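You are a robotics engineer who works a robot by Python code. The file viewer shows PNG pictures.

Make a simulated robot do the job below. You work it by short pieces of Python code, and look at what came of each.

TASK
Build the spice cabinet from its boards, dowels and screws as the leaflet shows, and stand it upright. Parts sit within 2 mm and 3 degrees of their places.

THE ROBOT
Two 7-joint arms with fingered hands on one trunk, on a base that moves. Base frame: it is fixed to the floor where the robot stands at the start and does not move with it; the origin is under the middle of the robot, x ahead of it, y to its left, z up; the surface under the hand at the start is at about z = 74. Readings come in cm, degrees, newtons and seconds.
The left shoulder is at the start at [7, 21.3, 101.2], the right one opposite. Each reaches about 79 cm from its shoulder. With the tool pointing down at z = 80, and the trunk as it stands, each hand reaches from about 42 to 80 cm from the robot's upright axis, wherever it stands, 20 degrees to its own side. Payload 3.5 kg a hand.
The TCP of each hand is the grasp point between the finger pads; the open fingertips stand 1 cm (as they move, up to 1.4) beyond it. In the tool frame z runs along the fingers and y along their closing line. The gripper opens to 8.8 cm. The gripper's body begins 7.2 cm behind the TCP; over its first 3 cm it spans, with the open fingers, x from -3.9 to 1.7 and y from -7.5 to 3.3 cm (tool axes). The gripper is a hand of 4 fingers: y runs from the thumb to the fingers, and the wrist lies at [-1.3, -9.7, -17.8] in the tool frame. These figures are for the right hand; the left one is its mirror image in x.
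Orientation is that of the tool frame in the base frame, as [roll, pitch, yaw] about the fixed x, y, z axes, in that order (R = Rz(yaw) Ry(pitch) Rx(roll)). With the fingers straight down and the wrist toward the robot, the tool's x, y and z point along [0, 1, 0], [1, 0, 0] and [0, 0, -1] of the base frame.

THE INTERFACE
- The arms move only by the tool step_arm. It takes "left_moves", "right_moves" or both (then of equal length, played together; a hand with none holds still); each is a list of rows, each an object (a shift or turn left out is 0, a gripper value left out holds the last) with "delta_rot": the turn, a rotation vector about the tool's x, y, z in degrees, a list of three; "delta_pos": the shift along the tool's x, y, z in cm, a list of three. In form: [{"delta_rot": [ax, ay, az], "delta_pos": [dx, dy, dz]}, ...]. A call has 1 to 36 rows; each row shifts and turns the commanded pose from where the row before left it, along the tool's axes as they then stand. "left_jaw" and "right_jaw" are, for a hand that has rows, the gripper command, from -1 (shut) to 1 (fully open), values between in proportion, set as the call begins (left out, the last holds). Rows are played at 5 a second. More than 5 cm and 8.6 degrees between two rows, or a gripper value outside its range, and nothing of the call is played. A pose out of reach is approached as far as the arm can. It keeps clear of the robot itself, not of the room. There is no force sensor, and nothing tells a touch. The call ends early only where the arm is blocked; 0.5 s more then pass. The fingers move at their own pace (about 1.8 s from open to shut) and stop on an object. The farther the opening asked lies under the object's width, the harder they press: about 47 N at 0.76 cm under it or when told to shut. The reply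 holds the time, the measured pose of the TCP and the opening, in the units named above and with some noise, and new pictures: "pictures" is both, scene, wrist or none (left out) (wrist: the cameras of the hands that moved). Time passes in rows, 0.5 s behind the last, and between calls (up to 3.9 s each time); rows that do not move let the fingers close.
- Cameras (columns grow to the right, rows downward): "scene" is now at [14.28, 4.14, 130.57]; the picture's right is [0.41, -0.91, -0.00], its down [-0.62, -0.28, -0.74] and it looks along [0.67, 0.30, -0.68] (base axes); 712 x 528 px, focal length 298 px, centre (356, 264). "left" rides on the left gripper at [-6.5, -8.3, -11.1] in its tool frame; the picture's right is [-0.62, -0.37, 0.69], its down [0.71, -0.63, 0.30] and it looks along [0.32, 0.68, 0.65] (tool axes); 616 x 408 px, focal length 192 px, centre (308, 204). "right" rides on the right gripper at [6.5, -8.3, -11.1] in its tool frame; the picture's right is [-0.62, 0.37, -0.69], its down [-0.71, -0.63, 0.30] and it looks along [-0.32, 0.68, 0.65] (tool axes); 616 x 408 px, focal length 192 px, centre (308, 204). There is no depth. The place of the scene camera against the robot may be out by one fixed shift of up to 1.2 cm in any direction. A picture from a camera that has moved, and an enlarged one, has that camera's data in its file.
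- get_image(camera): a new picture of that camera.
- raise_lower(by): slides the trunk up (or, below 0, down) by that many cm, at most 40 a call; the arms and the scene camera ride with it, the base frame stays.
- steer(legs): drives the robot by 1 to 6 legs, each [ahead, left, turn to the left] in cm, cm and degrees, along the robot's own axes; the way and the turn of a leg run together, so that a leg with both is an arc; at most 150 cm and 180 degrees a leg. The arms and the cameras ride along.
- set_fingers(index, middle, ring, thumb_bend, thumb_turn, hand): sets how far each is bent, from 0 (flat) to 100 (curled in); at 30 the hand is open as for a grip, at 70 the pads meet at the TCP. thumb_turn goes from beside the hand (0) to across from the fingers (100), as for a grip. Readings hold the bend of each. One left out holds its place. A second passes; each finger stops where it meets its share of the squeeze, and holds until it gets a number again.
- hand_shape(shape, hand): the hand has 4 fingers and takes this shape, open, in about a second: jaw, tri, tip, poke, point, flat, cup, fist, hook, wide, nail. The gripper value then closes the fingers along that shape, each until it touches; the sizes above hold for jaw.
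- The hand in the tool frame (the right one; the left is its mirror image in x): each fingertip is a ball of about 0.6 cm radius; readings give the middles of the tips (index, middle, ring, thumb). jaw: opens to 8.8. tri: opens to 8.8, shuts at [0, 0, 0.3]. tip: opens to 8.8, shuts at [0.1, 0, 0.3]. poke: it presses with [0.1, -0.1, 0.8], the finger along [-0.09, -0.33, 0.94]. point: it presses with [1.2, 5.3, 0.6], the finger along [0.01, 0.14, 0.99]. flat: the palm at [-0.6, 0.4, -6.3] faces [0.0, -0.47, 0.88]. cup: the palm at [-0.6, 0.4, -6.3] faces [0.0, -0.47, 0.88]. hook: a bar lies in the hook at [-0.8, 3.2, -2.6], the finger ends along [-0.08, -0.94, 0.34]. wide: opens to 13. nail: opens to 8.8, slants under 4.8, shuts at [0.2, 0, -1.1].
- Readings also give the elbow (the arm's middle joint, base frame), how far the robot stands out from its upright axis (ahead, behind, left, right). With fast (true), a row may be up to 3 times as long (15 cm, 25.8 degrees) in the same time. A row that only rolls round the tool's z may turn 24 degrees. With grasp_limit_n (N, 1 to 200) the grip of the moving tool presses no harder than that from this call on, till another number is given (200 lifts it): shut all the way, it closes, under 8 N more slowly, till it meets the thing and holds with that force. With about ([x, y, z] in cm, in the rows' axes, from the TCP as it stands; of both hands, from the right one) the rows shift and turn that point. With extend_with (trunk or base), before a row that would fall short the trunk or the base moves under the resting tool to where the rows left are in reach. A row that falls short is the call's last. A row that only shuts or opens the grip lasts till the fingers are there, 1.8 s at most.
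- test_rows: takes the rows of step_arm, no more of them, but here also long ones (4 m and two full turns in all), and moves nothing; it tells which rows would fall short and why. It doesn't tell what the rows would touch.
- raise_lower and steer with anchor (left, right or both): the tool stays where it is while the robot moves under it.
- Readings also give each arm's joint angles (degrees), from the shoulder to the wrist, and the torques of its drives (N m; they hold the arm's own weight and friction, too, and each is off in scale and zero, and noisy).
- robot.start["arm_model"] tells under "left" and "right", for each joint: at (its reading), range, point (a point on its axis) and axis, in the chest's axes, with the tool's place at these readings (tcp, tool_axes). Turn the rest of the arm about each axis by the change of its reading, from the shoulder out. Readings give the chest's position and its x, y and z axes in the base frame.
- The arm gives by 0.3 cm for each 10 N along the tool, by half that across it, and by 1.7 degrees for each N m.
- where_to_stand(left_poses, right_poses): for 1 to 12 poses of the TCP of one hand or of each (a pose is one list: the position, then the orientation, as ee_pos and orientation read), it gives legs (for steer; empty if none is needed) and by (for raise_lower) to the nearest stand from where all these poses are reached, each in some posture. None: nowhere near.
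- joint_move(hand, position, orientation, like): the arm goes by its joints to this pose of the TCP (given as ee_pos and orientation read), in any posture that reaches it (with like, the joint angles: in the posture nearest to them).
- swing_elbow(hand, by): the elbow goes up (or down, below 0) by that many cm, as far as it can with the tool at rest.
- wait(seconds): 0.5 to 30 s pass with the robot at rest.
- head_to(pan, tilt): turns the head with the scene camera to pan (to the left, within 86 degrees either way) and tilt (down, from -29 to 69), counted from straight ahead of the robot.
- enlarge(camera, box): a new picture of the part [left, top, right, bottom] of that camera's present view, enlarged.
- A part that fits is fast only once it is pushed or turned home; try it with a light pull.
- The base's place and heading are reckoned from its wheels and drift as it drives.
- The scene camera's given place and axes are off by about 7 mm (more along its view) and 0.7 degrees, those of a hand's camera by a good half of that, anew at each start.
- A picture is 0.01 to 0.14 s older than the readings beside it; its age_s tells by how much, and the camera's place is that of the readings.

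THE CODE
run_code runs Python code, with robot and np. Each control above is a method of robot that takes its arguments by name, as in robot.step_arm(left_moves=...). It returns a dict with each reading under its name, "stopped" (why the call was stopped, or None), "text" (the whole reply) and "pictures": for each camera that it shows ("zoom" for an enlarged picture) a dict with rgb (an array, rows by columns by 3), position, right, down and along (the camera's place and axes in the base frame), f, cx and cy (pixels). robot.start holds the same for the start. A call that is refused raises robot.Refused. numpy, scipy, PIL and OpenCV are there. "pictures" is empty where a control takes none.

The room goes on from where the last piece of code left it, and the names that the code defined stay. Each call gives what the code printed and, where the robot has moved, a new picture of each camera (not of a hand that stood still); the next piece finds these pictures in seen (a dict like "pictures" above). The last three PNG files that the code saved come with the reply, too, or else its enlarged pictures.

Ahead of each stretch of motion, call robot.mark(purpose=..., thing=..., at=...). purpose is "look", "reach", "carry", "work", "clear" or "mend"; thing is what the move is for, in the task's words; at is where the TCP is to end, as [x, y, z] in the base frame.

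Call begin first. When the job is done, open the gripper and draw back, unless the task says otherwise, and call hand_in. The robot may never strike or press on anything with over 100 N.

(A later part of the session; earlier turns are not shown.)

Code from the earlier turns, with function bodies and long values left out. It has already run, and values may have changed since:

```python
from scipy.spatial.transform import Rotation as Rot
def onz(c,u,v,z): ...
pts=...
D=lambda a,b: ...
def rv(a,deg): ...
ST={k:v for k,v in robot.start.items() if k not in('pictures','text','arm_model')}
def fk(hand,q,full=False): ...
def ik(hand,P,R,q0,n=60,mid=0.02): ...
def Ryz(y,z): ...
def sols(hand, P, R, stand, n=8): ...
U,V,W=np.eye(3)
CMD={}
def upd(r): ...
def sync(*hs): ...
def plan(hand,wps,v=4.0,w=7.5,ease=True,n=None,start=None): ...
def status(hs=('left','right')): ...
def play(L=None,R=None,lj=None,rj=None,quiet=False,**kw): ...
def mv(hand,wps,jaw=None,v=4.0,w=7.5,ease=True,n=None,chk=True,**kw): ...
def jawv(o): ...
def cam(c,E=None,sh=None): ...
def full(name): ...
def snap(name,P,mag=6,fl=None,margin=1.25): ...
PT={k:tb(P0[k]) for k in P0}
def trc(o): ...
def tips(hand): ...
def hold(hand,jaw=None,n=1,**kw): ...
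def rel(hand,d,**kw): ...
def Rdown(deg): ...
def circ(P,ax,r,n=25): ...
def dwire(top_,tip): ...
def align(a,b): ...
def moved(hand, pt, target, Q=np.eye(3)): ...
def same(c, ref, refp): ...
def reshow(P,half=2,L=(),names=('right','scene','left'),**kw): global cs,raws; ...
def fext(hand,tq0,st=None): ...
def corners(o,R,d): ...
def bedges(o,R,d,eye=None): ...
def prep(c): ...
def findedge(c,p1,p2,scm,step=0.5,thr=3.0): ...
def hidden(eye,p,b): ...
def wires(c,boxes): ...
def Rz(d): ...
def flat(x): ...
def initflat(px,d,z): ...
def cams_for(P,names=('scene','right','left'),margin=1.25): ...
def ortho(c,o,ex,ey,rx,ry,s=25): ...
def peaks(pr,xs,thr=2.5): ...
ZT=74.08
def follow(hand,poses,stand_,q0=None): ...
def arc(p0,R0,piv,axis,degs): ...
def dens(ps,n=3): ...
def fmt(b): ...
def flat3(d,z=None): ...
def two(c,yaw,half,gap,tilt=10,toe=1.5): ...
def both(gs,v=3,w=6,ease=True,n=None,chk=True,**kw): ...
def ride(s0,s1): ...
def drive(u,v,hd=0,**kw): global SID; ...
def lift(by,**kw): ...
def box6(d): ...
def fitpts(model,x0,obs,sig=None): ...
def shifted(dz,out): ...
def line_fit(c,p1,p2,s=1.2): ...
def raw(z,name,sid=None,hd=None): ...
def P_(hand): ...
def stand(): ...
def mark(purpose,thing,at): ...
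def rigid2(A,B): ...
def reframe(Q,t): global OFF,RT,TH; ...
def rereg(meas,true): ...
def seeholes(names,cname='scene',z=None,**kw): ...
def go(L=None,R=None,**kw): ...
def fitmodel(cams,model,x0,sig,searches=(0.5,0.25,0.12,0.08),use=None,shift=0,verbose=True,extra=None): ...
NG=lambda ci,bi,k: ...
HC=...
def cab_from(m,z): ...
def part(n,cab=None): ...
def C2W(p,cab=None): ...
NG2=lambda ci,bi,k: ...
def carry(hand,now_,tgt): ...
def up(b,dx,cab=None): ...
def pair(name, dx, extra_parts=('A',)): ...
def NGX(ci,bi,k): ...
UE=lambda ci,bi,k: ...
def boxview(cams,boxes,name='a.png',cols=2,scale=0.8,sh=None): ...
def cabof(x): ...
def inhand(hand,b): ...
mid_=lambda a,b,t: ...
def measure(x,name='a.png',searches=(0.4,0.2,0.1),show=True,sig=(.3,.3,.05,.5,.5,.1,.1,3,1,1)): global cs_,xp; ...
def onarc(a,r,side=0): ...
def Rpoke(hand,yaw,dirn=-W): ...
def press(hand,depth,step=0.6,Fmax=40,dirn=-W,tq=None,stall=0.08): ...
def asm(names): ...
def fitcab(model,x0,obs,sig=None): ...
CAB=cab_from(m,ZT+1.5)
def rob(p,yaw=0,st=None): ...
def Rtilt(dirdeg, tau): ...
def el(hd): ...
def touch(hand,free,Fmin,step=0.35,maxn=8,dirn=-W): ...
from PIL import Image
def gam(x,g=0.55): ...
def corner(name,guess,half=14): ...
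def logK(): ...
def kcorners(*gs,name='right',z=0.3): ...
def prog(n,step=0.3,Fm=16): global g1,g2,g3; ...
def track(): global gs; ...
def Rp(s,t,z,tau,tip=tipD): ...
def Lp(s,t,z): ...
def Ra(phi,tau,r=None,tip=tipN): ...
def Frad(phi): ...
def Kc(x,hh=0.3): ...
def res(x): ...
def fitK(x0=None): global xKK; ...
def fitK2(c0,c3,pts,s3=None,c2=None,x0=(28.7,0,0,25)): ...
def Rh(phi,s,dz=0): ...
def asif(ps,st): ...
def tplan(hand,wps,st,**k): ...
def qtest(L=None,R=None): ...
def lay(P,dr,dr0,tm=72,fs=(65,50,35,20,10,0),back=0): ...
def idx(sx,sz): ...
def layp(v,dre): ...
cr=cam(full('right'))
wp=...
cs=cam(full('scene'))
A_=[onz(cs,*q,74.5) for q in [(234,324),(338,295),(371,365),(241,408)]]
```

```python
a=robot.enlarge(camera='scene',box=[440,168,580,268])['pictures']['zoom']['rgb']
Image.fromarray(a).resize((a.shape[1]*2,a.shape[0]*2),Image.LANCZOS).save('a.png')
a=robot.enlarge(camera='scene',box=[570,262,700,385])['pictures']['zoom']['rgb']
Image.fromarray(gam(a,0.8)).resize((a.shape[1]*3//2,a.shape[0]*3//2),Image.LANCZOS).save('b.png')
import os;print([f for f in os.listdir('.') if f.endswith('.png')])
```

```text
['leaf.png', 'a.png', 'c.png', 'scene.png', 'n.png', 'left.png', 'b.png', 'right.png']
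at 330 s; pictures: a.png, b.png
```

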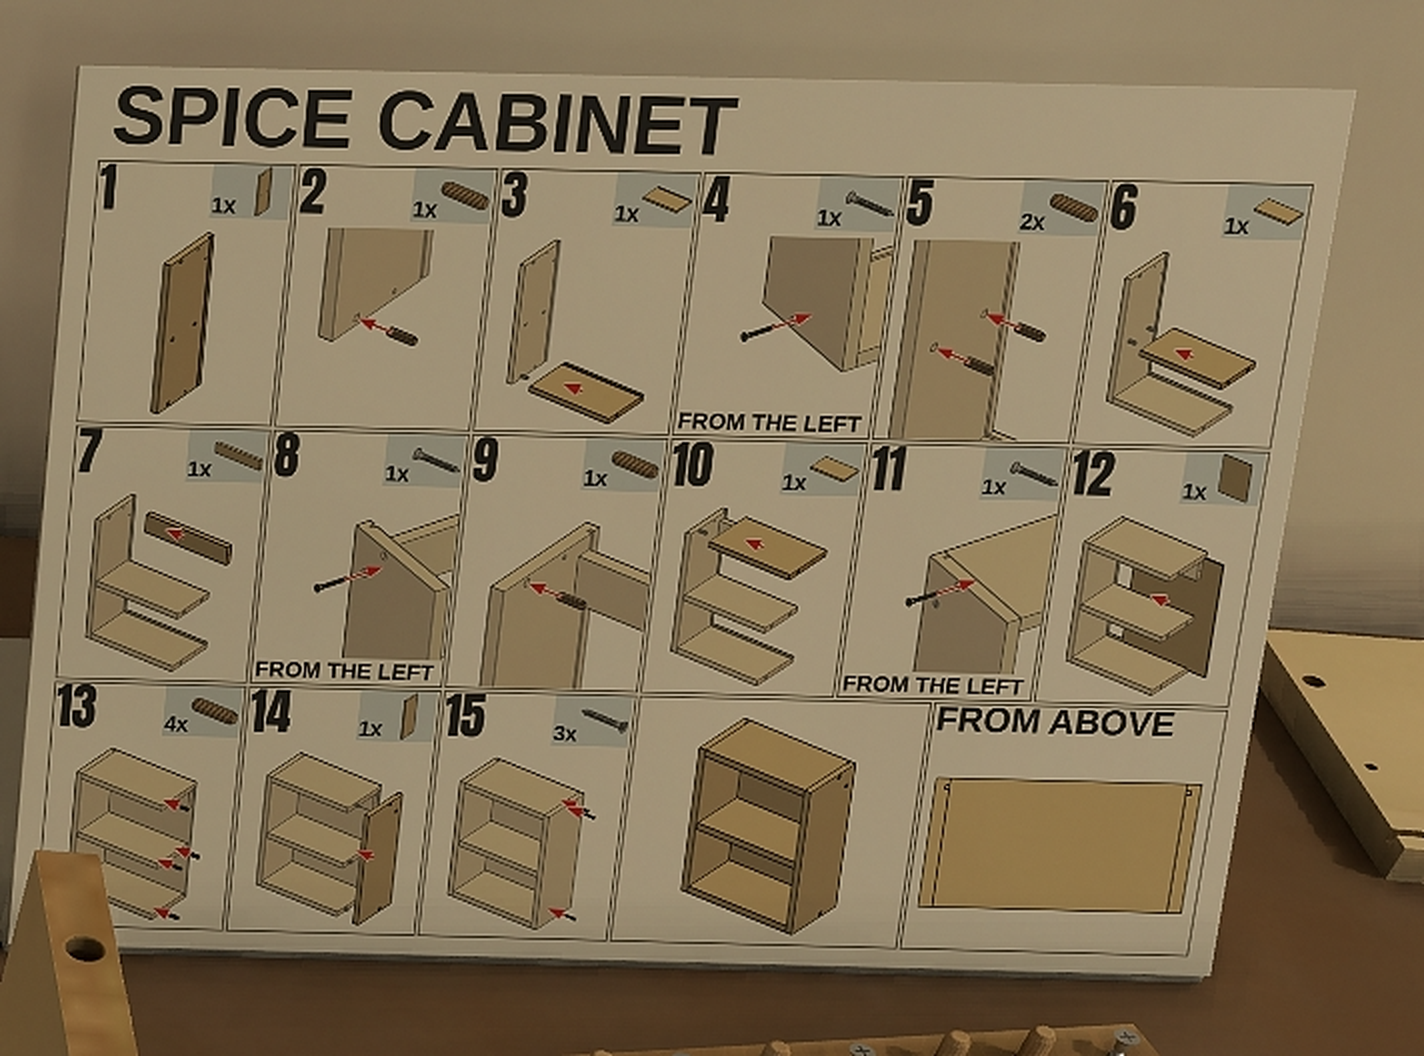

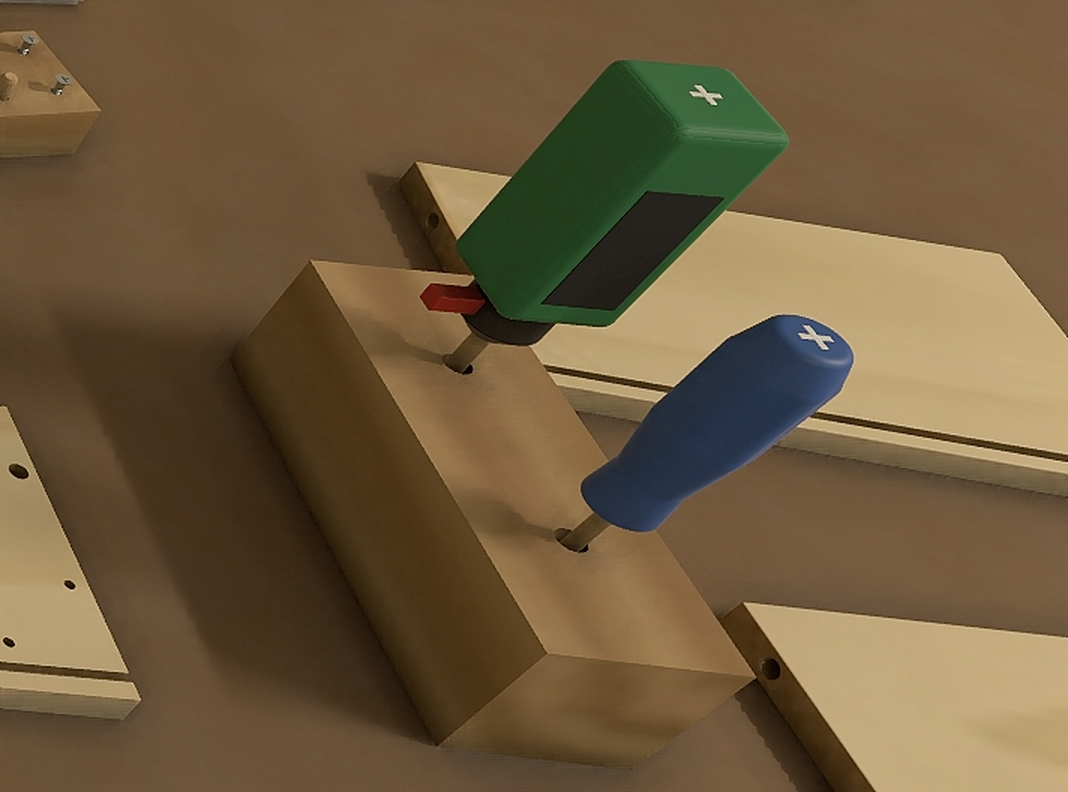

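```python
mark('clear','back panel',CMD['right'][0]-U*6)
rel('right',-W*0.45,n=2,quiet=True)
r=upd(robot.hand_shape(shape='jaw',hand='right'));print(ST['right_fingertips'])
stD=(27,2,0,stand()[3])
p,R=CMD['right'];d14=Rz(20)@U
s=stand();
wR=[p-d14*6.5,(p-d14*9+W*10-V*4,R),(np.array([46,54,97.]),Ryz(-Rz(22)@V,(Rz(22)@U-W*1.2)/np.hypot(1,1.2)))]+asif([(np.array([74.4,-14.7,107.]),Rdown(0))],stD)
Rw=plan('right',wR,v=4,w=8)
Lw=plan('left',[np.array([s[0],s[1],0])+Rz(s[2])@[38,42,108]],v=2)
print(len(Rw),qtest(R=Rw),qtest(L=Lw))
```

```text
[[0.54, 4.48, 0.47], [-0.68, 4.53, 0.52], [-2.31, 4.63, 0.07], [0.14, -4.53, 0.29]]
32 (False, "right hand would fall short: row 5, 7, 8, 9, 10, 11, 12, 13, 14, 15, 16, 17, 18, 19, 29, 30, 31 (row 5: the arm would meet the robot's body; short by 1.0 cm and 0.0") (True, 'every row is in reach ')
at 332 s; pictures: scene, right
```

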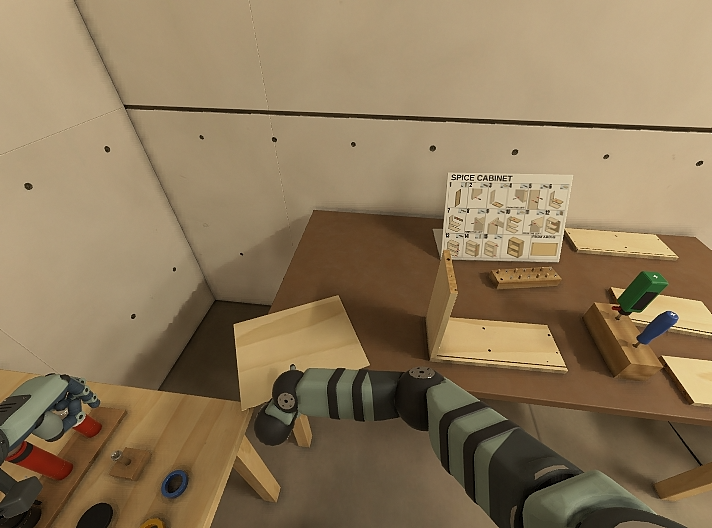

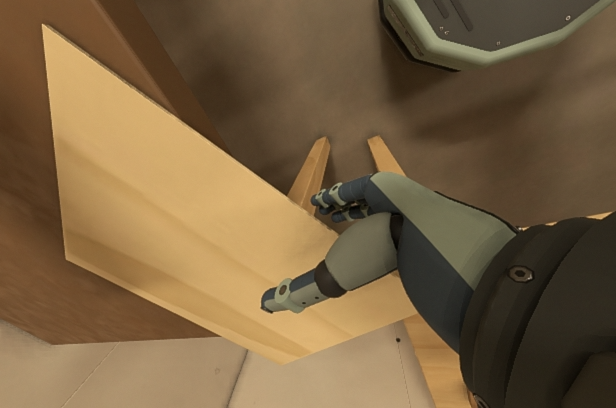

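```python
def Rmid(h,a,roll):
    # z pitched a deg forward of straight down along heading h; roll: yaw of y from forward
    return Rz(h)@rv(V,-a+1e-9)@Rdown(roll)
print(Rot.from_matrix(Rtilt(14,74).T@Rmid(14,74,-180)).magnitude())
end=asif([(np.array([74.4,-14.7,107.]),Rdown(0))],stD)
for mid in ([(np.array([47,52,80.]),Rmid(20,65,-160)),(np.array([51,46,97.]),Rmid(22,40,-90))],
            [(np.array([47,50,80.]),Rmid(25,65,-150)),(np.array([52,44,100.]),Rmid(22,35,-80))],
            [(np.array([47,48,78.]),Rmid(20,65,-140)),(np.array([51,42,92.]),Rmid(20,45,-80))]):
    wR=[p-d14*4.0-V*2.5]+mid+end
    Rw=plan('right',wR,v=4,w=8);print(len(Rw),qtest(R=Rw))
```

```text
1.745343850690799e-11
28 (False, 'right hand would fall short: row 7, 8, 9, 10, 11, 12, 13, 14, 15, 23, 24, 25, 26, 27 (row 7: joint 6 at its end (1 is at the shoulder); short by 0.8 cm and 2.0 degr')
28 (False, 'right hand would fall short: row 9, 10, 11, 12, 13, 14, 15, 16, 23, 24, 25 (row 9: joint 6 at its end (1 is at the shoulder); short by 1.6 cm and 5.0 degrees; anoth')
28 (False, 'right hand would fall short: row 10, 11, 12, 13, 14, 15, 21, 22, 23, 24, 25, 26, 27, 28 (row 10: joint 6 at its end (1 is at the shoulder); short by 1.9 cm and 7.0 ')
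at 335 s; pictures: scene
```

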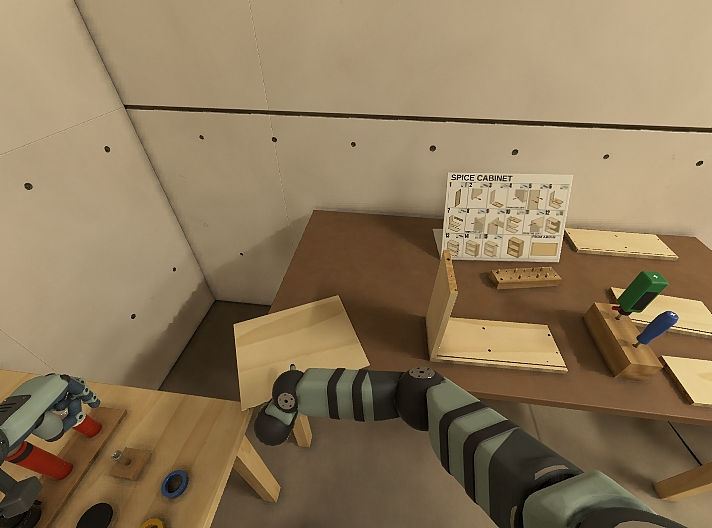

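```python
def chest(st=None):
    st=st or stand();return np.array([st[0],st[1],st[3]])+Rz(st[2])@[0.3,0,0],Rz(st[2])
def ikT(hand,P,R,q0,st=None,n=60):
    o,Rc=chest(st);q,ep,er,Ps=ik(hand,Rc.T@(np.array(P)-o),Rc.T@R,np.array(q0,float),n=n);return q,max(ep,er/3)
def fkT(hand,q,st=None):
    o,Rc=chest(st);p,R,Ps,As=fk(hand,q,True);return o+Rc@p,Rc@R,o+np.array(Ps)@Rc.T
def jpath(hand,start,goal,q0,q1,n=8,bump=np.zeros(3)):
    out=[];pa,Ra_,_=fkT(hand,q0);pb,Rb,_=fkT(hand,q1)
    for t in np.arange(1,n+1)/n:
        p,R,Ps=fkT(hand,q0*(1-t)+q1*t)
        out.append((p+(1-t)*(start[0]-pa)+t*(goal[0]-pb)+bump*np.sin(np.pi*t),R))
    out[-1]=goal;return out
qR=np.array(ST['right_joint angles'])
st1=(p-d14*4.0-V*2.5,R);q1,e=ikT('right',*st1,qR);print(q1.round(),e)
for s_ in sols('right',*end[0],(stand()[0],stand()[1],stand()[2],stand()[3]),n=10): print(s_)
```

```text
[ 38.  10. 102.  90.  26.  85. 110.] 0.00014695869561998345
(21, array([145.,  36.,  56., 122.,  63.,  -1.,  -9.]), array([ 38.,  18., 135.]))
(6, array([ -41.,  141., -116.,  121.,   70.,    1.,  -10.]), array([ 39.,  18., 133.]))
(2, array([168., -21., -10., 124., -22.,  -7.,  12.]), array([ 21.,  39., 142.]))
(1, array([169.,  -2.,   7., 124.,   4.,  -8.,   5.]), array([ 25.,  31., 144.]))
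at 335 s; pictures: none, as the robot has not moved
```

```python
q2=np.array([145.,36,56,122,63,-1,-9])
jp=jpath('right',st1,end[0],q1,q2,n=8)
for a,b in jp: print(a.round(1),b[:,2].round(2),b[:,1].round(2))
Rw=plan('right',[st1]+jp,v=4,w=8);print(len(Rw),qtest(R=Rw))
```

```text
[49.9 67.1 80.1] [ 0.78  0.61 -0.14] [-0.01 -0.22 -0.98]
[51.4 70.  86. ] [ 0.51  0.85 -0.12] [ 0.32 -0.31 -0.9 ]
[51.9 70.6 90.6] [ 0.22  0.95 -0.23] [ 0.63 -0.31 -0.71]
[52.3 68.9 94.1] [ 0.01  0.9  -0.43] [ 0.85 -0.23 -0.47]
[52.9 65.2 97.1] [-0.09  0.74 -0.67] [ 0.97 -0.09 -0.23]
[ 53.7  59.8 100.2] [-0.1   0.5  -0.86] [ 0.99  0.08 -0.06]
[ 54.   53.3 103.5] [-0.05  0.24 -0.97] [0.97 0.25 0.01]
[ 53.4  46.2 107. ] [ 0.  0. -1.] [0.93 0.37 0.  ]
28 (True, 'every row is in reach ')
at 337 s; pictures: scene
```

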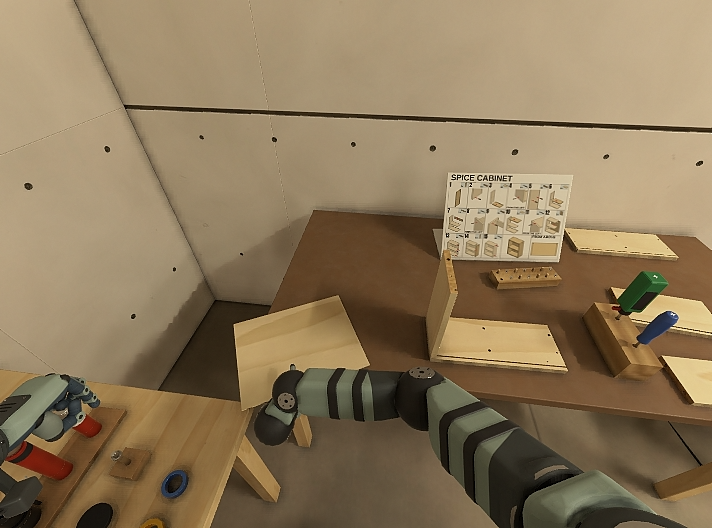

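```python
st2=(np.array([47.3,61.5,81.]),jp[0][1]);q1,e=ikT('right',*st2,q1);print(q1.round(),e)
jp=jpath('right',st2,end[0],q1,q2,n=7,bump=-V*4)
Rw=plan('right',[st1,(np.array([46.3,61.5,77.5]),R),st2]+jp,v=4,w=8)
for a,b in Rw[:12]: print(a.round(1),[(round((a+b@np.array(t))@[.875,.485,0],1),round((a+b@np.array(t))[2],1)) for t in ST['right_fingertips'][:3]])
print(len(Rw),qtest(R=Rw,L=Lw))
```

```text
[ 46.  24.  97. 110.  26.  81.  91.] 2.70505154337837e-05
[47.9 64.  73.6] [(np.float64(72.0), np.float64(69.1)), (np.float64(72.4), np.float64(69.1)), (np.float64(72.3), np.float64(69.1))]
[46.2 62.  73.7] [(np.float64(69.6), np.float64(69.3)), (np.float64(70.0), np.float64(69.2)), (np.float64(70.0), np.float64(69.3))]
[46.3 61.5 77.7] [(np.float64(69.5), np.float64(73.3)), (np.float64(69.8), np.float64(73.2)), (np.float64(69.8), np.float64(73.2))]
[46.5 61.5 78.9] [(np.float64(69.8), np.float64(74.5)), (np.float64(70.0), np.float64(74.4)), (np.float64(69.8), np.float64(74.3))]
[46.8 61.5 79.7] [(np.float64(70.4), np.float64(75.3)), (np.float64(70.4), np.float64(75.1)), (np.float64(70.0), np.float64(75.0))]
[47.1 61.5 80.4] [(np.float64(70.9), np.float64(76.0)), (np.float64(70.8), np.float64(75.8)), (np.float64(70.2), np.float64(75.6))]
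[47.4 61.6 81.5] [(np.float64(71.5), np.float64(77.2)), (np.float64(71.3), np.float64(76.9)), (np.float64(70.5), np.float64(76.5))]
[47.8 62.2 82.9] [(np.float64(72.5), np.float64(78.7)), (np.float64(72.2), np.float64(78.3)), (np.float64(71.2), np.float64(77.8))]
[48.2 63.1 84.4] [(np.float64(73.6), np.float64(80.3)), (np.float64(73.2), np.float64(79.9)), (np.float64(72.1), np.float64(79.3))]
[48.5 63.7 85.8] [(np.float64(74.5), np.float64(81.9)), (np.float64(74.0), np.float64(81.4)), (np.float64(72.8), np.float64(80.7))]
[48.6 63.9 87.1] [(np.float64(75.1), np.float64(83.4)), (np.float64(74.4), np.float64(82.7)), (np.float64(73.2), np.float64(81.9))]
[48.7 64.  88.2] [(np.float64(75.5), np.float64(84.8)), (np.float64(74.8), np.float64(84.0)), (np.float64(73.6), np.float64(83.1))]
29 (True, 'every row is in reach ')
at 339 s; pictures: scene
```

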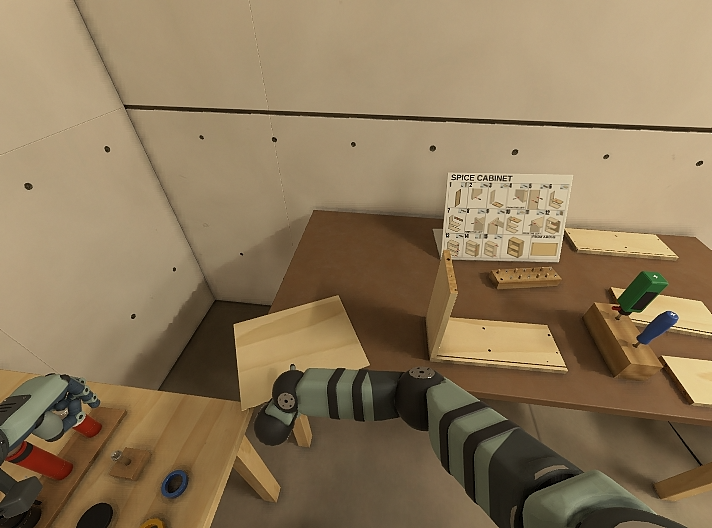

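```python
mark('clear','back panel',end[0][0])
play(L=Lw,R=Rw)
mark('reach','electric screwdriver',[74.4,-14.7,107])
drive(*stD[:3])
r=upd(robot.head_to(pan=0,tilt=48));sync();status()
```

```text
STOPPED stopped in row 3 (right hand): the arm was blocked (arm near the robot's body); the commanded pose is now the measured one
left at [ 30.05  89.7  101.46] dev [ 7.39 -7.41 -6.54] rot [-0.4  0.1  0.2] open 0.02 q [170, 27, -43, 139, -39, 11, -58]
right at [47.38 63.73 74.54] dev [ -6.    17.51 -32.46] rot [-99.8 -32.2 138.5] open 8.05 q [37, 9, 104, 90, 18, 85, 101]
time_s: 340.8
left_ee_pos: [-1.76, 96.37, 101.46]
left_orientation: [160.8, 5.5, 120.6]
left_opening: 0.02
left_shape: poke
left_bend: [71.0, 93.0, 95.0, 100.0, 100.0]
left_fingertips: [[-0.2, 0.05, 0.2], [0.83, -0.3, -3.95], [2.16, -0.64, -4.59], [-0.5, -0.33, -3.46]]
left_joint angles: [169.9, 26.9, -42.9, 139.3, -38.6, 11.3, -58.0]
left_joint torques: [6.17, -8.37, 0.96, -1.81, -1.2, 0.26, 0.06]
left_elbow: [-26.16, 80.72, 139.97]
right_ee_pos: [23.27, 77.71, 74.54]
right_orientation: [-105.9, -0.2, -56.4]
right_opening: 8.05
right_shape: jaw
right_bend: [31.0, 30.0, 30.0, 37.0, 98.0]
right
Traceback (most recent call last):
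  File "code156", line 2, in <module>
    play(L=Lw,R=Rw)
    ~~~~^^^^^^^^^^^
  File "code12", line 52, in play
    print('STOPPED',r['stopped']);status(d);print(r['text'][:600]);sync(*d);raise RuntimeError('stopped')
                                                                            ^^^^^^^^^^^^^^^^^^^^^^^^^^^^^
RuntimeError: stopped
at 341 s; pictures: scene, right, left
```

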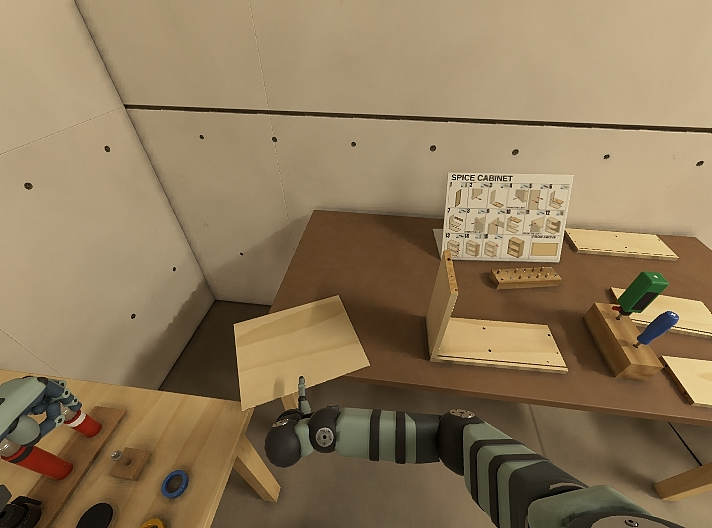

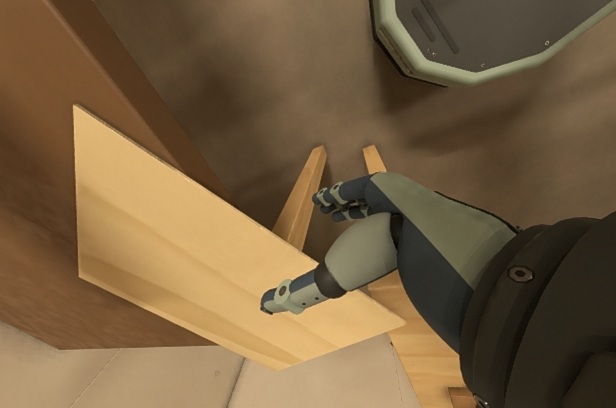

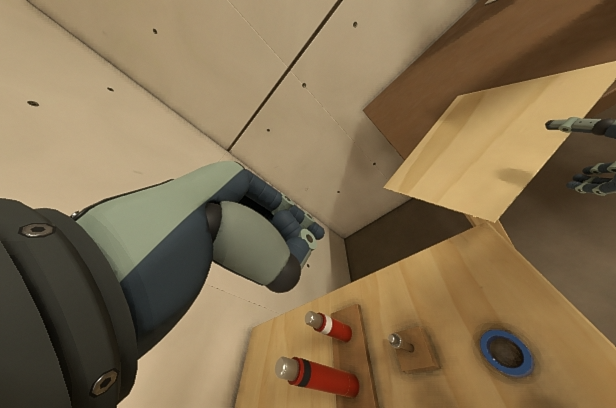

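```python
qR=np.array(ST['right_joint angles'])
a1=(np.array([47.6,63,77.5]),Rtilt(18,60));a2=(np.array([49,63,84.]),Rtilt(28,55))
q1,e=ikT('right',*a1,qR);q1,e=ikT('right',*a2,q1);print(q1.round(),e)
jp=jpath('right',a2,end[0],q1,q2,n=7,bump=U*2-V*2)
Rw=plan('right',[a1,a2]+jp,v=3.5,w=8)
for a,b in Rw[:7]: print(a.round(1),[(float(round((a+b@np.array(t))@[.875,.485,0],1)),float(round((a+b@np.array(t))[2],1))) for t in ST['right_fingertips'][:3]])
print([(a+b@[-1.3,-9.7,-17.8]).round().tolist() for a,b in Rw[::3]])
Lw=plan('left',[np.array([s[0],s[1],0])+Rz(s[2])@[38,42,108]],v=2)
print(len(Rw),qtest(R=Rw,L=Lw))
```

```text
[ 32.   0. 124.  97. -44. 109.   7.] 3.865775066301855e-05
[47.4 63.4 75.1] [(70.8, 70.6), (71.2, 70.3), (71.1, 70.4)]
[47.5 63.  76.8] [(70.2, 72.5), (70.5, 72.2), (70.4, 72.4)]
[47.9 63.  79.5] [(70.2, 75.3), (70.4, 75.0), (70.2, 75.3)]
[48.8 63.  83.2] [(70.8, 79.1), (70.8, 78.8), (70.5, 79.1)]
[49.8 63.2 86.1] [(72.1, 81.9), (72.0, 81.6), (71.6, 81.7)]
[51.2 64.  88.8] [(74.2, 84.4), (74.1, 84.0), (73.6, 84.1)]
[52.8 65.2 91.3] [(76.7, 86.9), (76.5, 86.4), (75.9, 86.3)]
[[34.0, 61.0, 90.0], [40.0, 60.0, 101.0], [40.0, 60.0, 106.0], [40.0, 61.0, 108.0], [39.0, 61.0, 111.0], [39.0, 60.0, 112.0], [39.0, 59.0, 113.0], [40.0, 57.0, 114.0], [42.0, 55.0, 115.0], [43.0, 51.0, 118.0], [45.0, 46.0, 121.0], [45.0, 42.0, 124.0]]
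35 (True, 'every row is in reach ')
at 343 s; pictures: scene
```

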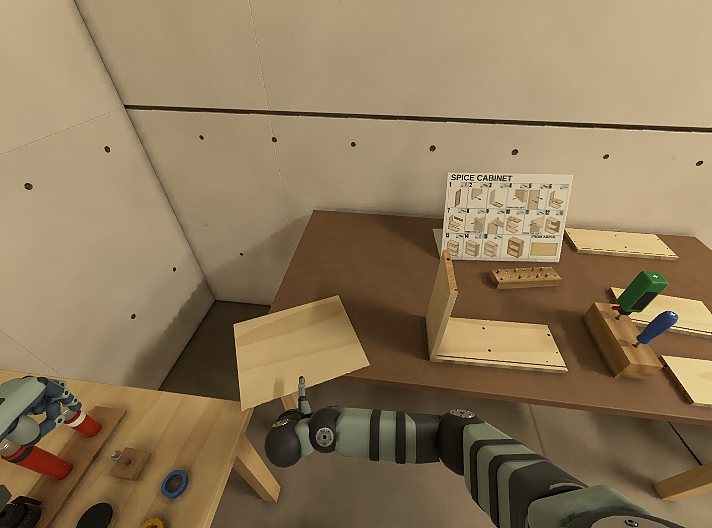

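```python
mark('clear','back panel',end[0][0])
play(L=Lw,R=Rw)
mark('reach','electric screwdriver',[74.4,-14.7,107])
drive(*stD[:3])
r=upd(robot.head_to(pan=0,tilt=48));sync();status()
```

```text
left at [ 22.33  96.81 108.1 ] dev [-0.33 -0.3   0.1 ] rot [ 0.1 -0.1  0. ] open 0.02 q [164, 16, -73, 126, -70, -11, -51]
right at [ 53.22  46.08 106.97] dev [-0.16 -0.14 -0.03] rot [-0.1  0.2  0.2] open 8.05 q [139, 41, 65, 123, 71, 1, -10]
stand [ 26.43   2.68   0.81 115.12] None
left at [ 63.62  44.58 108.05] dev [0. 0. 0.] rot [0. 0. 0.] open 0.02 q [164, 16, -73, 126, -70, -11, -51]
right at [ 73.88 -13.95 106.77] dev [0. 0. 0.] rot [0. 0. 0.] open 8.05 q [139, 41, 65, 123, 71, 1, -10]
at 355 s; pictures: scene, right, left
```

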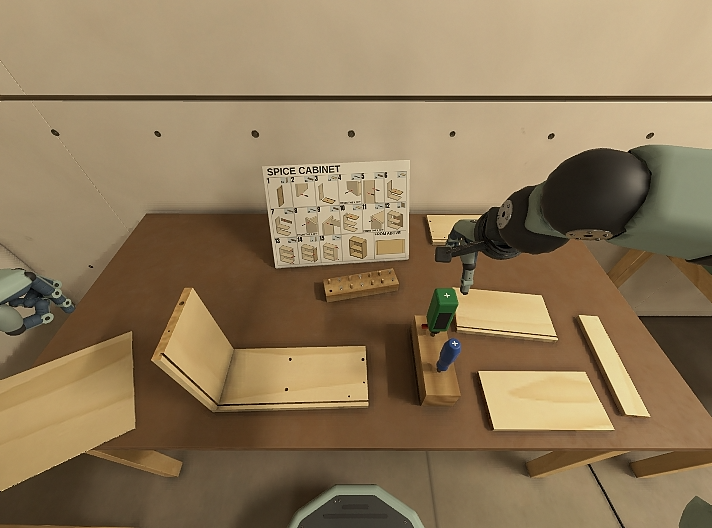

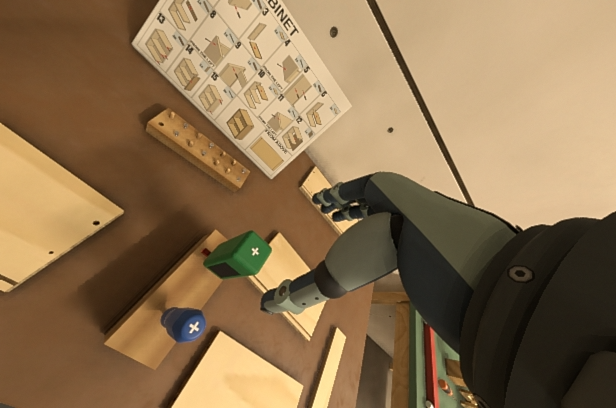

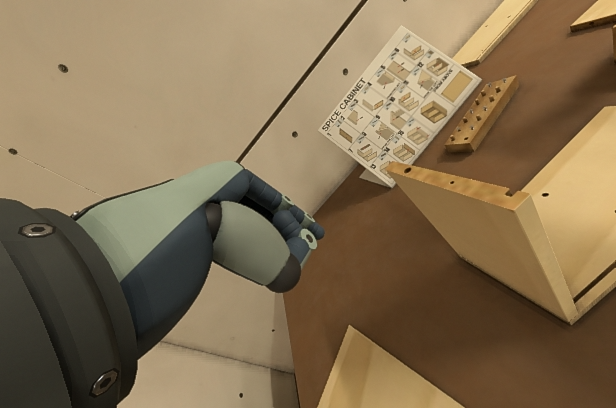

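```python
print({k:v.round(2).tolist() for k,v in PT.items()})
m=seeholes([k for k in PT if k.startswith('A_') and k not in('A_dB','A_sB')])
for k in m: print(k,m[k]-PT[k])
cs_=snap('scene',np.array([[74.4,-14.7,98],[74.4,-14.7,80]]));cr_=snap('right',np.array([[77,-12,97],[71,-18,97],[74.4,-10,82],[70,-14.7,82]]))
Image.fromarray(gam(cs_['rgb'],0.8)).save('a.png');Image.fromarray(gam(cr_['rgb'],0.8)).save('b.png')
```

```text
{'A_dT': [70.85, 0.95, 75.58], 'A_sT': [65.34, 0.84, 75.58], 'A_sR': [62.34, 4.18, 75.58], 'A_d1': [70.98, 18.44, 75.58], 'A_d2': [63.9, 18.29, 75.58], 'A_dB': [70.19, 33.45, 75.58], 'A_sB': [64.67, 33.33, 75.58], 'A_cTF': [73.44, -6.66, 75.59], 'A_cBF': [71.32, 27.38, 75.59], 'A_cTK': [59.44, -7.55, 75.59], 'A_cBK': [57.33, 26.5, 75.59], 'R1_fl': [92.37, -24.83, 75.98], 'S_fl': [67.98, -25.47, 75.98], 'S_fr': [67.77, -50.15, 75.98], 'S_nl': [55.88, -25.29, 75.98], 'B_fl': [125.03, -22.82, 75.98], 'B_d1': [121.98, -40.84, 75.98], 'B_d2': [114.96, -40.75, 75.98], 'L1_nr': [83.64, 21.9, 75.98], 'green': [74.44, -14.67, 96.91], 'blue': [65.85, -15.01, 93.93], 'rk_nl': [89.95, 10.73, 77.12], 'rk_nr': [93.03, -9.98, 77.31], 'blk_nl': [60.87, -11.25, 81.38], 'blk_fl': [79.35, -11.45, 81.64], 'rk_fl': [95.82, 11.68, 77.2], 'rk_fr': [98.82, -9.09, 77.32], 'd_n0': [91.59, 9.51, 78.65], 'd_f0': [94.37, 10.04, 78.82], 's_n1': [91.76, 6.53, 78.53], 's_f1': [95.14, 7.02, 78.06], 'rk_nlb': [90.0, 10.71, 74.02], 'd_n0.2': [92.03, 9.96, 79.1], 'd_f0.2': [95.32, 10.15, 78.57], 'rk_nl.2': [90.4, 11.14, 77.54], 'rk_fl.2': [96.55, 11.83, 77.31], 'rk_nlb.2': [90.61, 11.12, 74.18], 's_f1.2': [95.89, 7.21, 78.16], 's_n1.2': [92.56, 6.83, 78.53], 'ti': [91.28, 9.9, 79.34], 'c3': [89.11, 11.32, 77.24], 'd3': [90.65, 10.31, 78.63], 'f3': [94.04, 10.64, 78.52], 'Lnr': [84.13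, 22.4, 75.58], 'Lnl': [82.99, 47.37, 75.58], 'Lfr': [98.93, 22.91, 74.68], 'Lfl': [96.37, 47.87, 76.22], '@li': [94.51, 49.63, 77.38]}
A_dT [0.26 0.27 0.  ]
A_sT [0.27 0.13 0.  ]
A_sR [0.15 0.12 0.  ]
A_d1 [-0.14  0.37  0.  ]
A_d2 [-0.19  0.19  0.  ]
at 360 s; pictures: a.png, b.png
```

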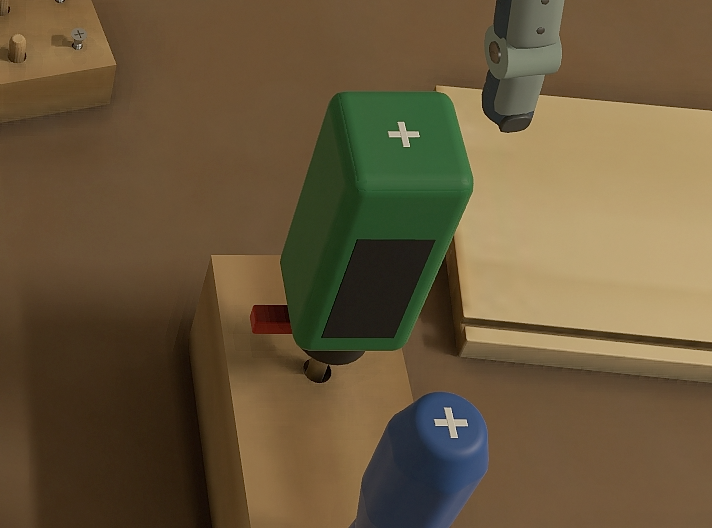

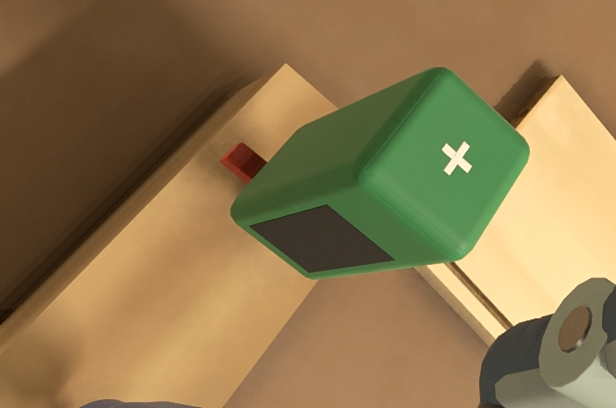

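```python
for k in m: PT[k]=m[k]
CAB=cab_from({k[2:]:m[k] for k in m},75.58);print(CAB[0])
pts={'top':((403,134),(456,158)),'TL':((357,239),(327,205)),'TR':((435,240),(394,260)),'BL':((321,337),(249,225)),'BR':((397,338),(310,273)),'red':((251,306),(221,159))}
D={}
for k,(a,b) in pts.items():
    o=trc([(cs_,*a),(cr_,*b)]);D[k]=o[0] if isinstance(o,tuple) else o;print(k,o)
print('hole',onz(cam(cs_),318,370,81.5))
for q in [(360,193),(472,190),(337,93),(447,93)]: print(onz(cam(cs_),*q,96.7))
```

```text
Traceback (most recent call last):
  File "code160", line 2, in <module>
    CAB=cab_from({k[2:]:m[k] for k in m},75.58);print(CAB[0])
  File "code73", line 6, in cab_from
    Q,t,th,e=rigid2([RC0@HC[k] for k in m],[m[k] for k in m]);print('cab yaw %.2f err %.2f'%(th,e));return np.r_[t[:2],z],Q@RC0
                         ~~^^^
KeyError: 'dT'
at 360 s; pictures: none, as the robot has not moved
```

```python
CAB=cab_from(m,75.58);print(CAB[0],HC)
pts={'top':((403,134),(456,158)),'TL':((357,239),(327,205)),'TR':((435,240),(394,260)),'BL':((321,337),(249,225)),'BR':((397,338),(310,273)),'red':((251,306),(221,159))}
D={}
for k,(a,b) in pts.items():
    o=trc([(cs_,*a),(cr_,*b)]);D[k]=o[0] if isinstance(o,tuple) else o;print(k,o)
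print('hole',onz(cam(cs_),318,370,81.5))
for q in [(360,193),(472,190),(337,93),(447,93)]: print(onz(cam(cs_),*q,96.7))
```

```text
cab yaw 2.55 err 0.06
[73.1  34.64 75.58] {'A_dB': (0, 3.48, 0.75), 'A_sB': (0, 9.0, 0.75), 'A_d1': (0, 3.0, 15.77), 'A_d2': (0, 10.08, 15.77), 'A_dT': (0, 3.48, 33.25), 'A_sT': (0, 9.0, 33.25), 'A_sR': (0, 11.93, 29.85)}
top (array([ 75.31, -14.96,  96.39]), array([0.13, 0.13]))
TL (array([ 73.01, -13.63,  93.63]), array([0.13, 0.13]))
TR (array([ 73.13, -16.29,  93.41]), array([0.13, 0.13]))
BL (array([ 73.  , -13.63,  87.23]), array([0.14, 0.14]))
BR (array([ 73.07, -16.37,  87.07]), array([0.17, 0.17]))
red (array([ 73.88, -11.27,  87.78]), array([0.01, 0.01]))
hole [ 74.81 -15.02  81.5 ]
[ 72.75 -13.18  96.7 ]
[ 72.93 -16.79  96.7 ]
[ 76.76 -13.09  96.7 ]
[ 76.82 -16.77  96.7 ]
at 360 s; pictures: none, as the robot has not moved
```

```python
DRV0=np.array([75.15,-14.97,96.5]);Rg=Rdown(1.5)
pg=DRV0-Rg@np.array([-0.7,0,-4.6]);print(pg)
mark('reach','electric screwdriver',pg)
mv('right',[(pg+W*7,Rg),pg],jaw=jawv(6.4),v=2.5,grasp_limit_n=30)
print(ST['right_fingertips'])
```

```text
[ 75.13 -14.27  91.9 ]
right at [ 75.27 -14.32  91.97] dev [ 0.14 -0.05  0.07] rot [ 0.  -0.1  0. ] open 6.23 q [119, 41, 55, 124, 58, 27, -13]
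[[0.49, 3.73, 0.3], [-1.01, 3.62, 0.32], [-2.26, 3.87, -0.05], [-0.02, -3.52, 0.31]]
at 362 s; pictures: scene, right
```

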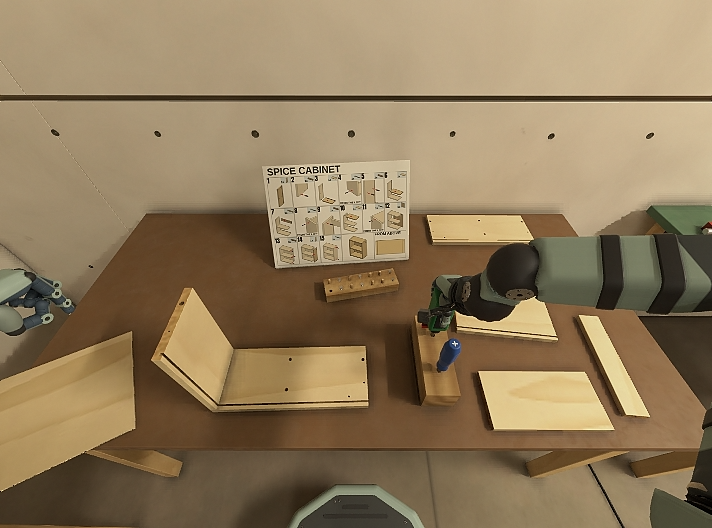

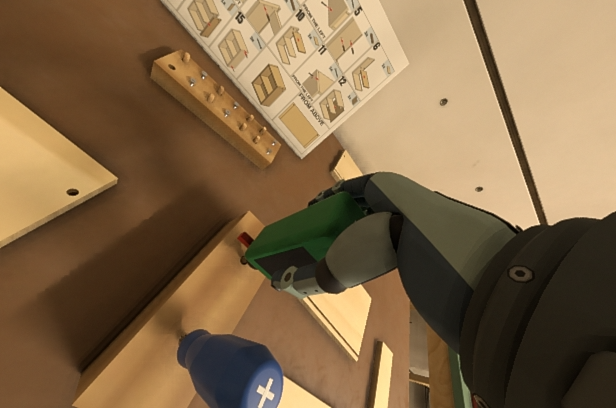

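```python
hold('right',-1);print(ST['right_fingertips'])
pGrip=CMD['right'][0].copy()
tq0=np.array(ST['right_joint torques'])
mark('carry','electric screwdriver',pGrip+W*11)
rel('right',W*11,v=2.0);print(ST['right_fingertips'],fext('right',tq0))
pR,RR=P_('right');Q=np.array([pR-W*20,pR-W*3])
cs_=snap('scene',Q);cr_=snap('right',Q)
Image.fromarray(gam(cs_['rgb'],0.8)).save('a.png');Image.fromarray(gam(cr_['rgb'],0.8)).save('b.png')
```

```text
right at [ 75.27 -14.32  91.99] dev [ 0.14 -0.05  0.09] rot [ 0.1 -0.1  0. ] open 2.98 q [119, 41, 55, 124, 58, 27, -13]
[[0.42, 2.27, 0.3], [-1.01, 2.19, 0.33], [-2.31, 2.15, -0.04], [0.07, -2.47, 0.34]]
right at [ 75.21 -14.27 102.91] dev [ 0.08 -0.    0.01] rot [ 0.1 -0.1  0. ] open 2.79 q [134, 42, 63, 123, 68, 8, -12]
[[0.42, 2.27, 0.3], [-1.01, 2.19, 0.33], [-2.42, 2.23, -0.02], [-0.07, -2.61, 0.32]] [-3.69 -1.28  0.33]
at 366 s; pictures: scene, right, a.png, b.png
```

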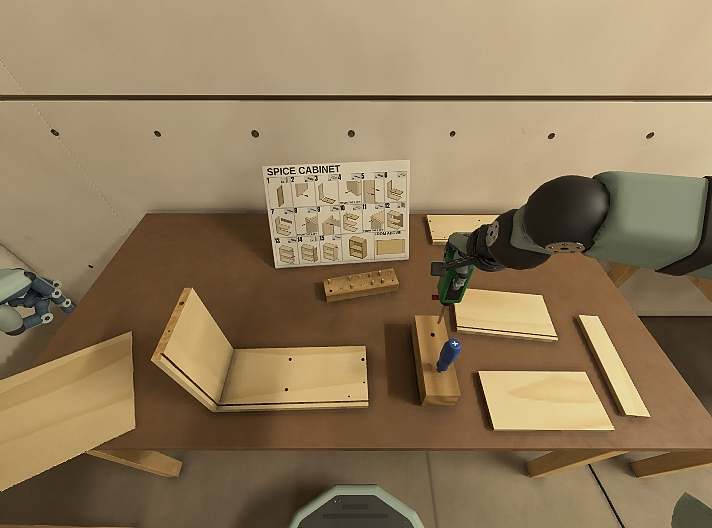

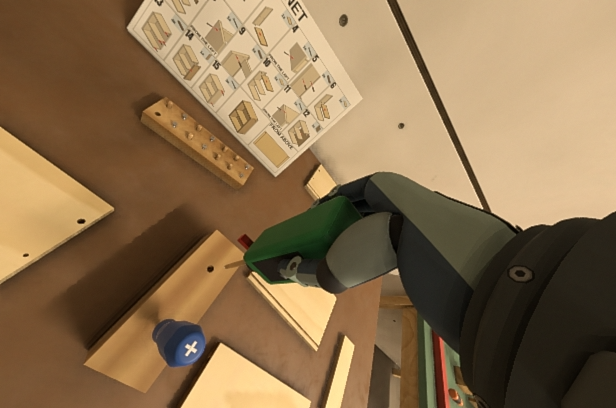

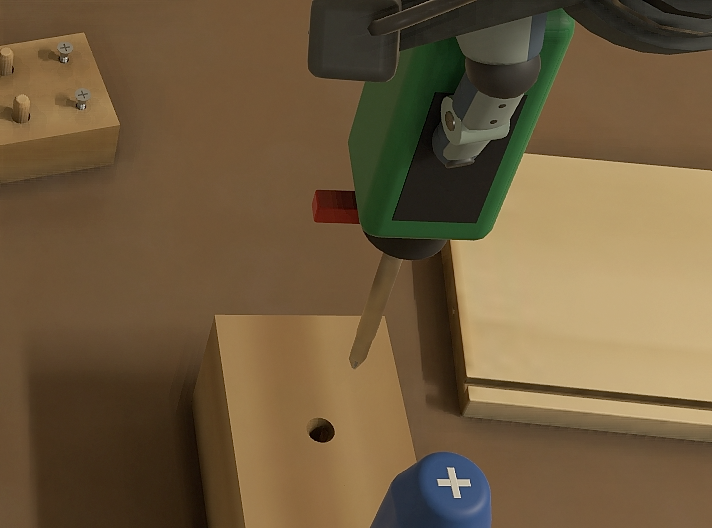

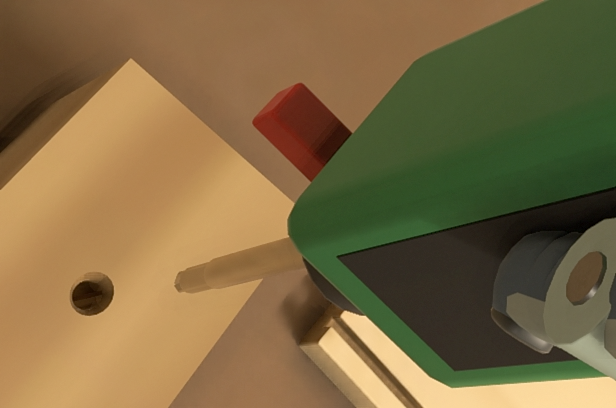

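```python
o=trc([(cs_,354,367),(cr_,176,288)]);BT=RR.T@(o[0]-pR);print(o,BT)
for nm,a,b in [('padBL',(393,220),(337,256)),('padBR',(477,222),(454,370))]:
    o=trc([(cs_,*a),(cr_,*b)]);print(nm,RR.T@(o[0]-pR),o[1])
print('hole',trc([(cs_,320.5,430),(cr_,92,293)]))
Q=np.array([[89,12,78],[99,-10,78],[96,12,78],[93,-10,78]])
ks=snap('scene',Q);kr=snap('right',Q,margin=1.0)
Image.fromarray(gam(ks['rgb'],0.8)).resize((1424,1056),Image.LANCZOS).save('a.png');Image.fromarray(gam(kr['rgb'],0.8)).resize((1232,816),Image.LANCZOS).save('b.png')
```

```text
(array([ 74.82, -15.28,  86.21]), array([0.07, 0.07])) [-1.03 -0.45 16.7 ]
padBL [ 0.58 -2.24  4.71] [0.11 0.11]
padBR [-2.07 -2.35  4.76] [0.11 0.11]
hole (array([ 74.92, -14.96,  81.28]), array([0.09, 0.09]))
at 366 s; pictures: a.png, b.png
```

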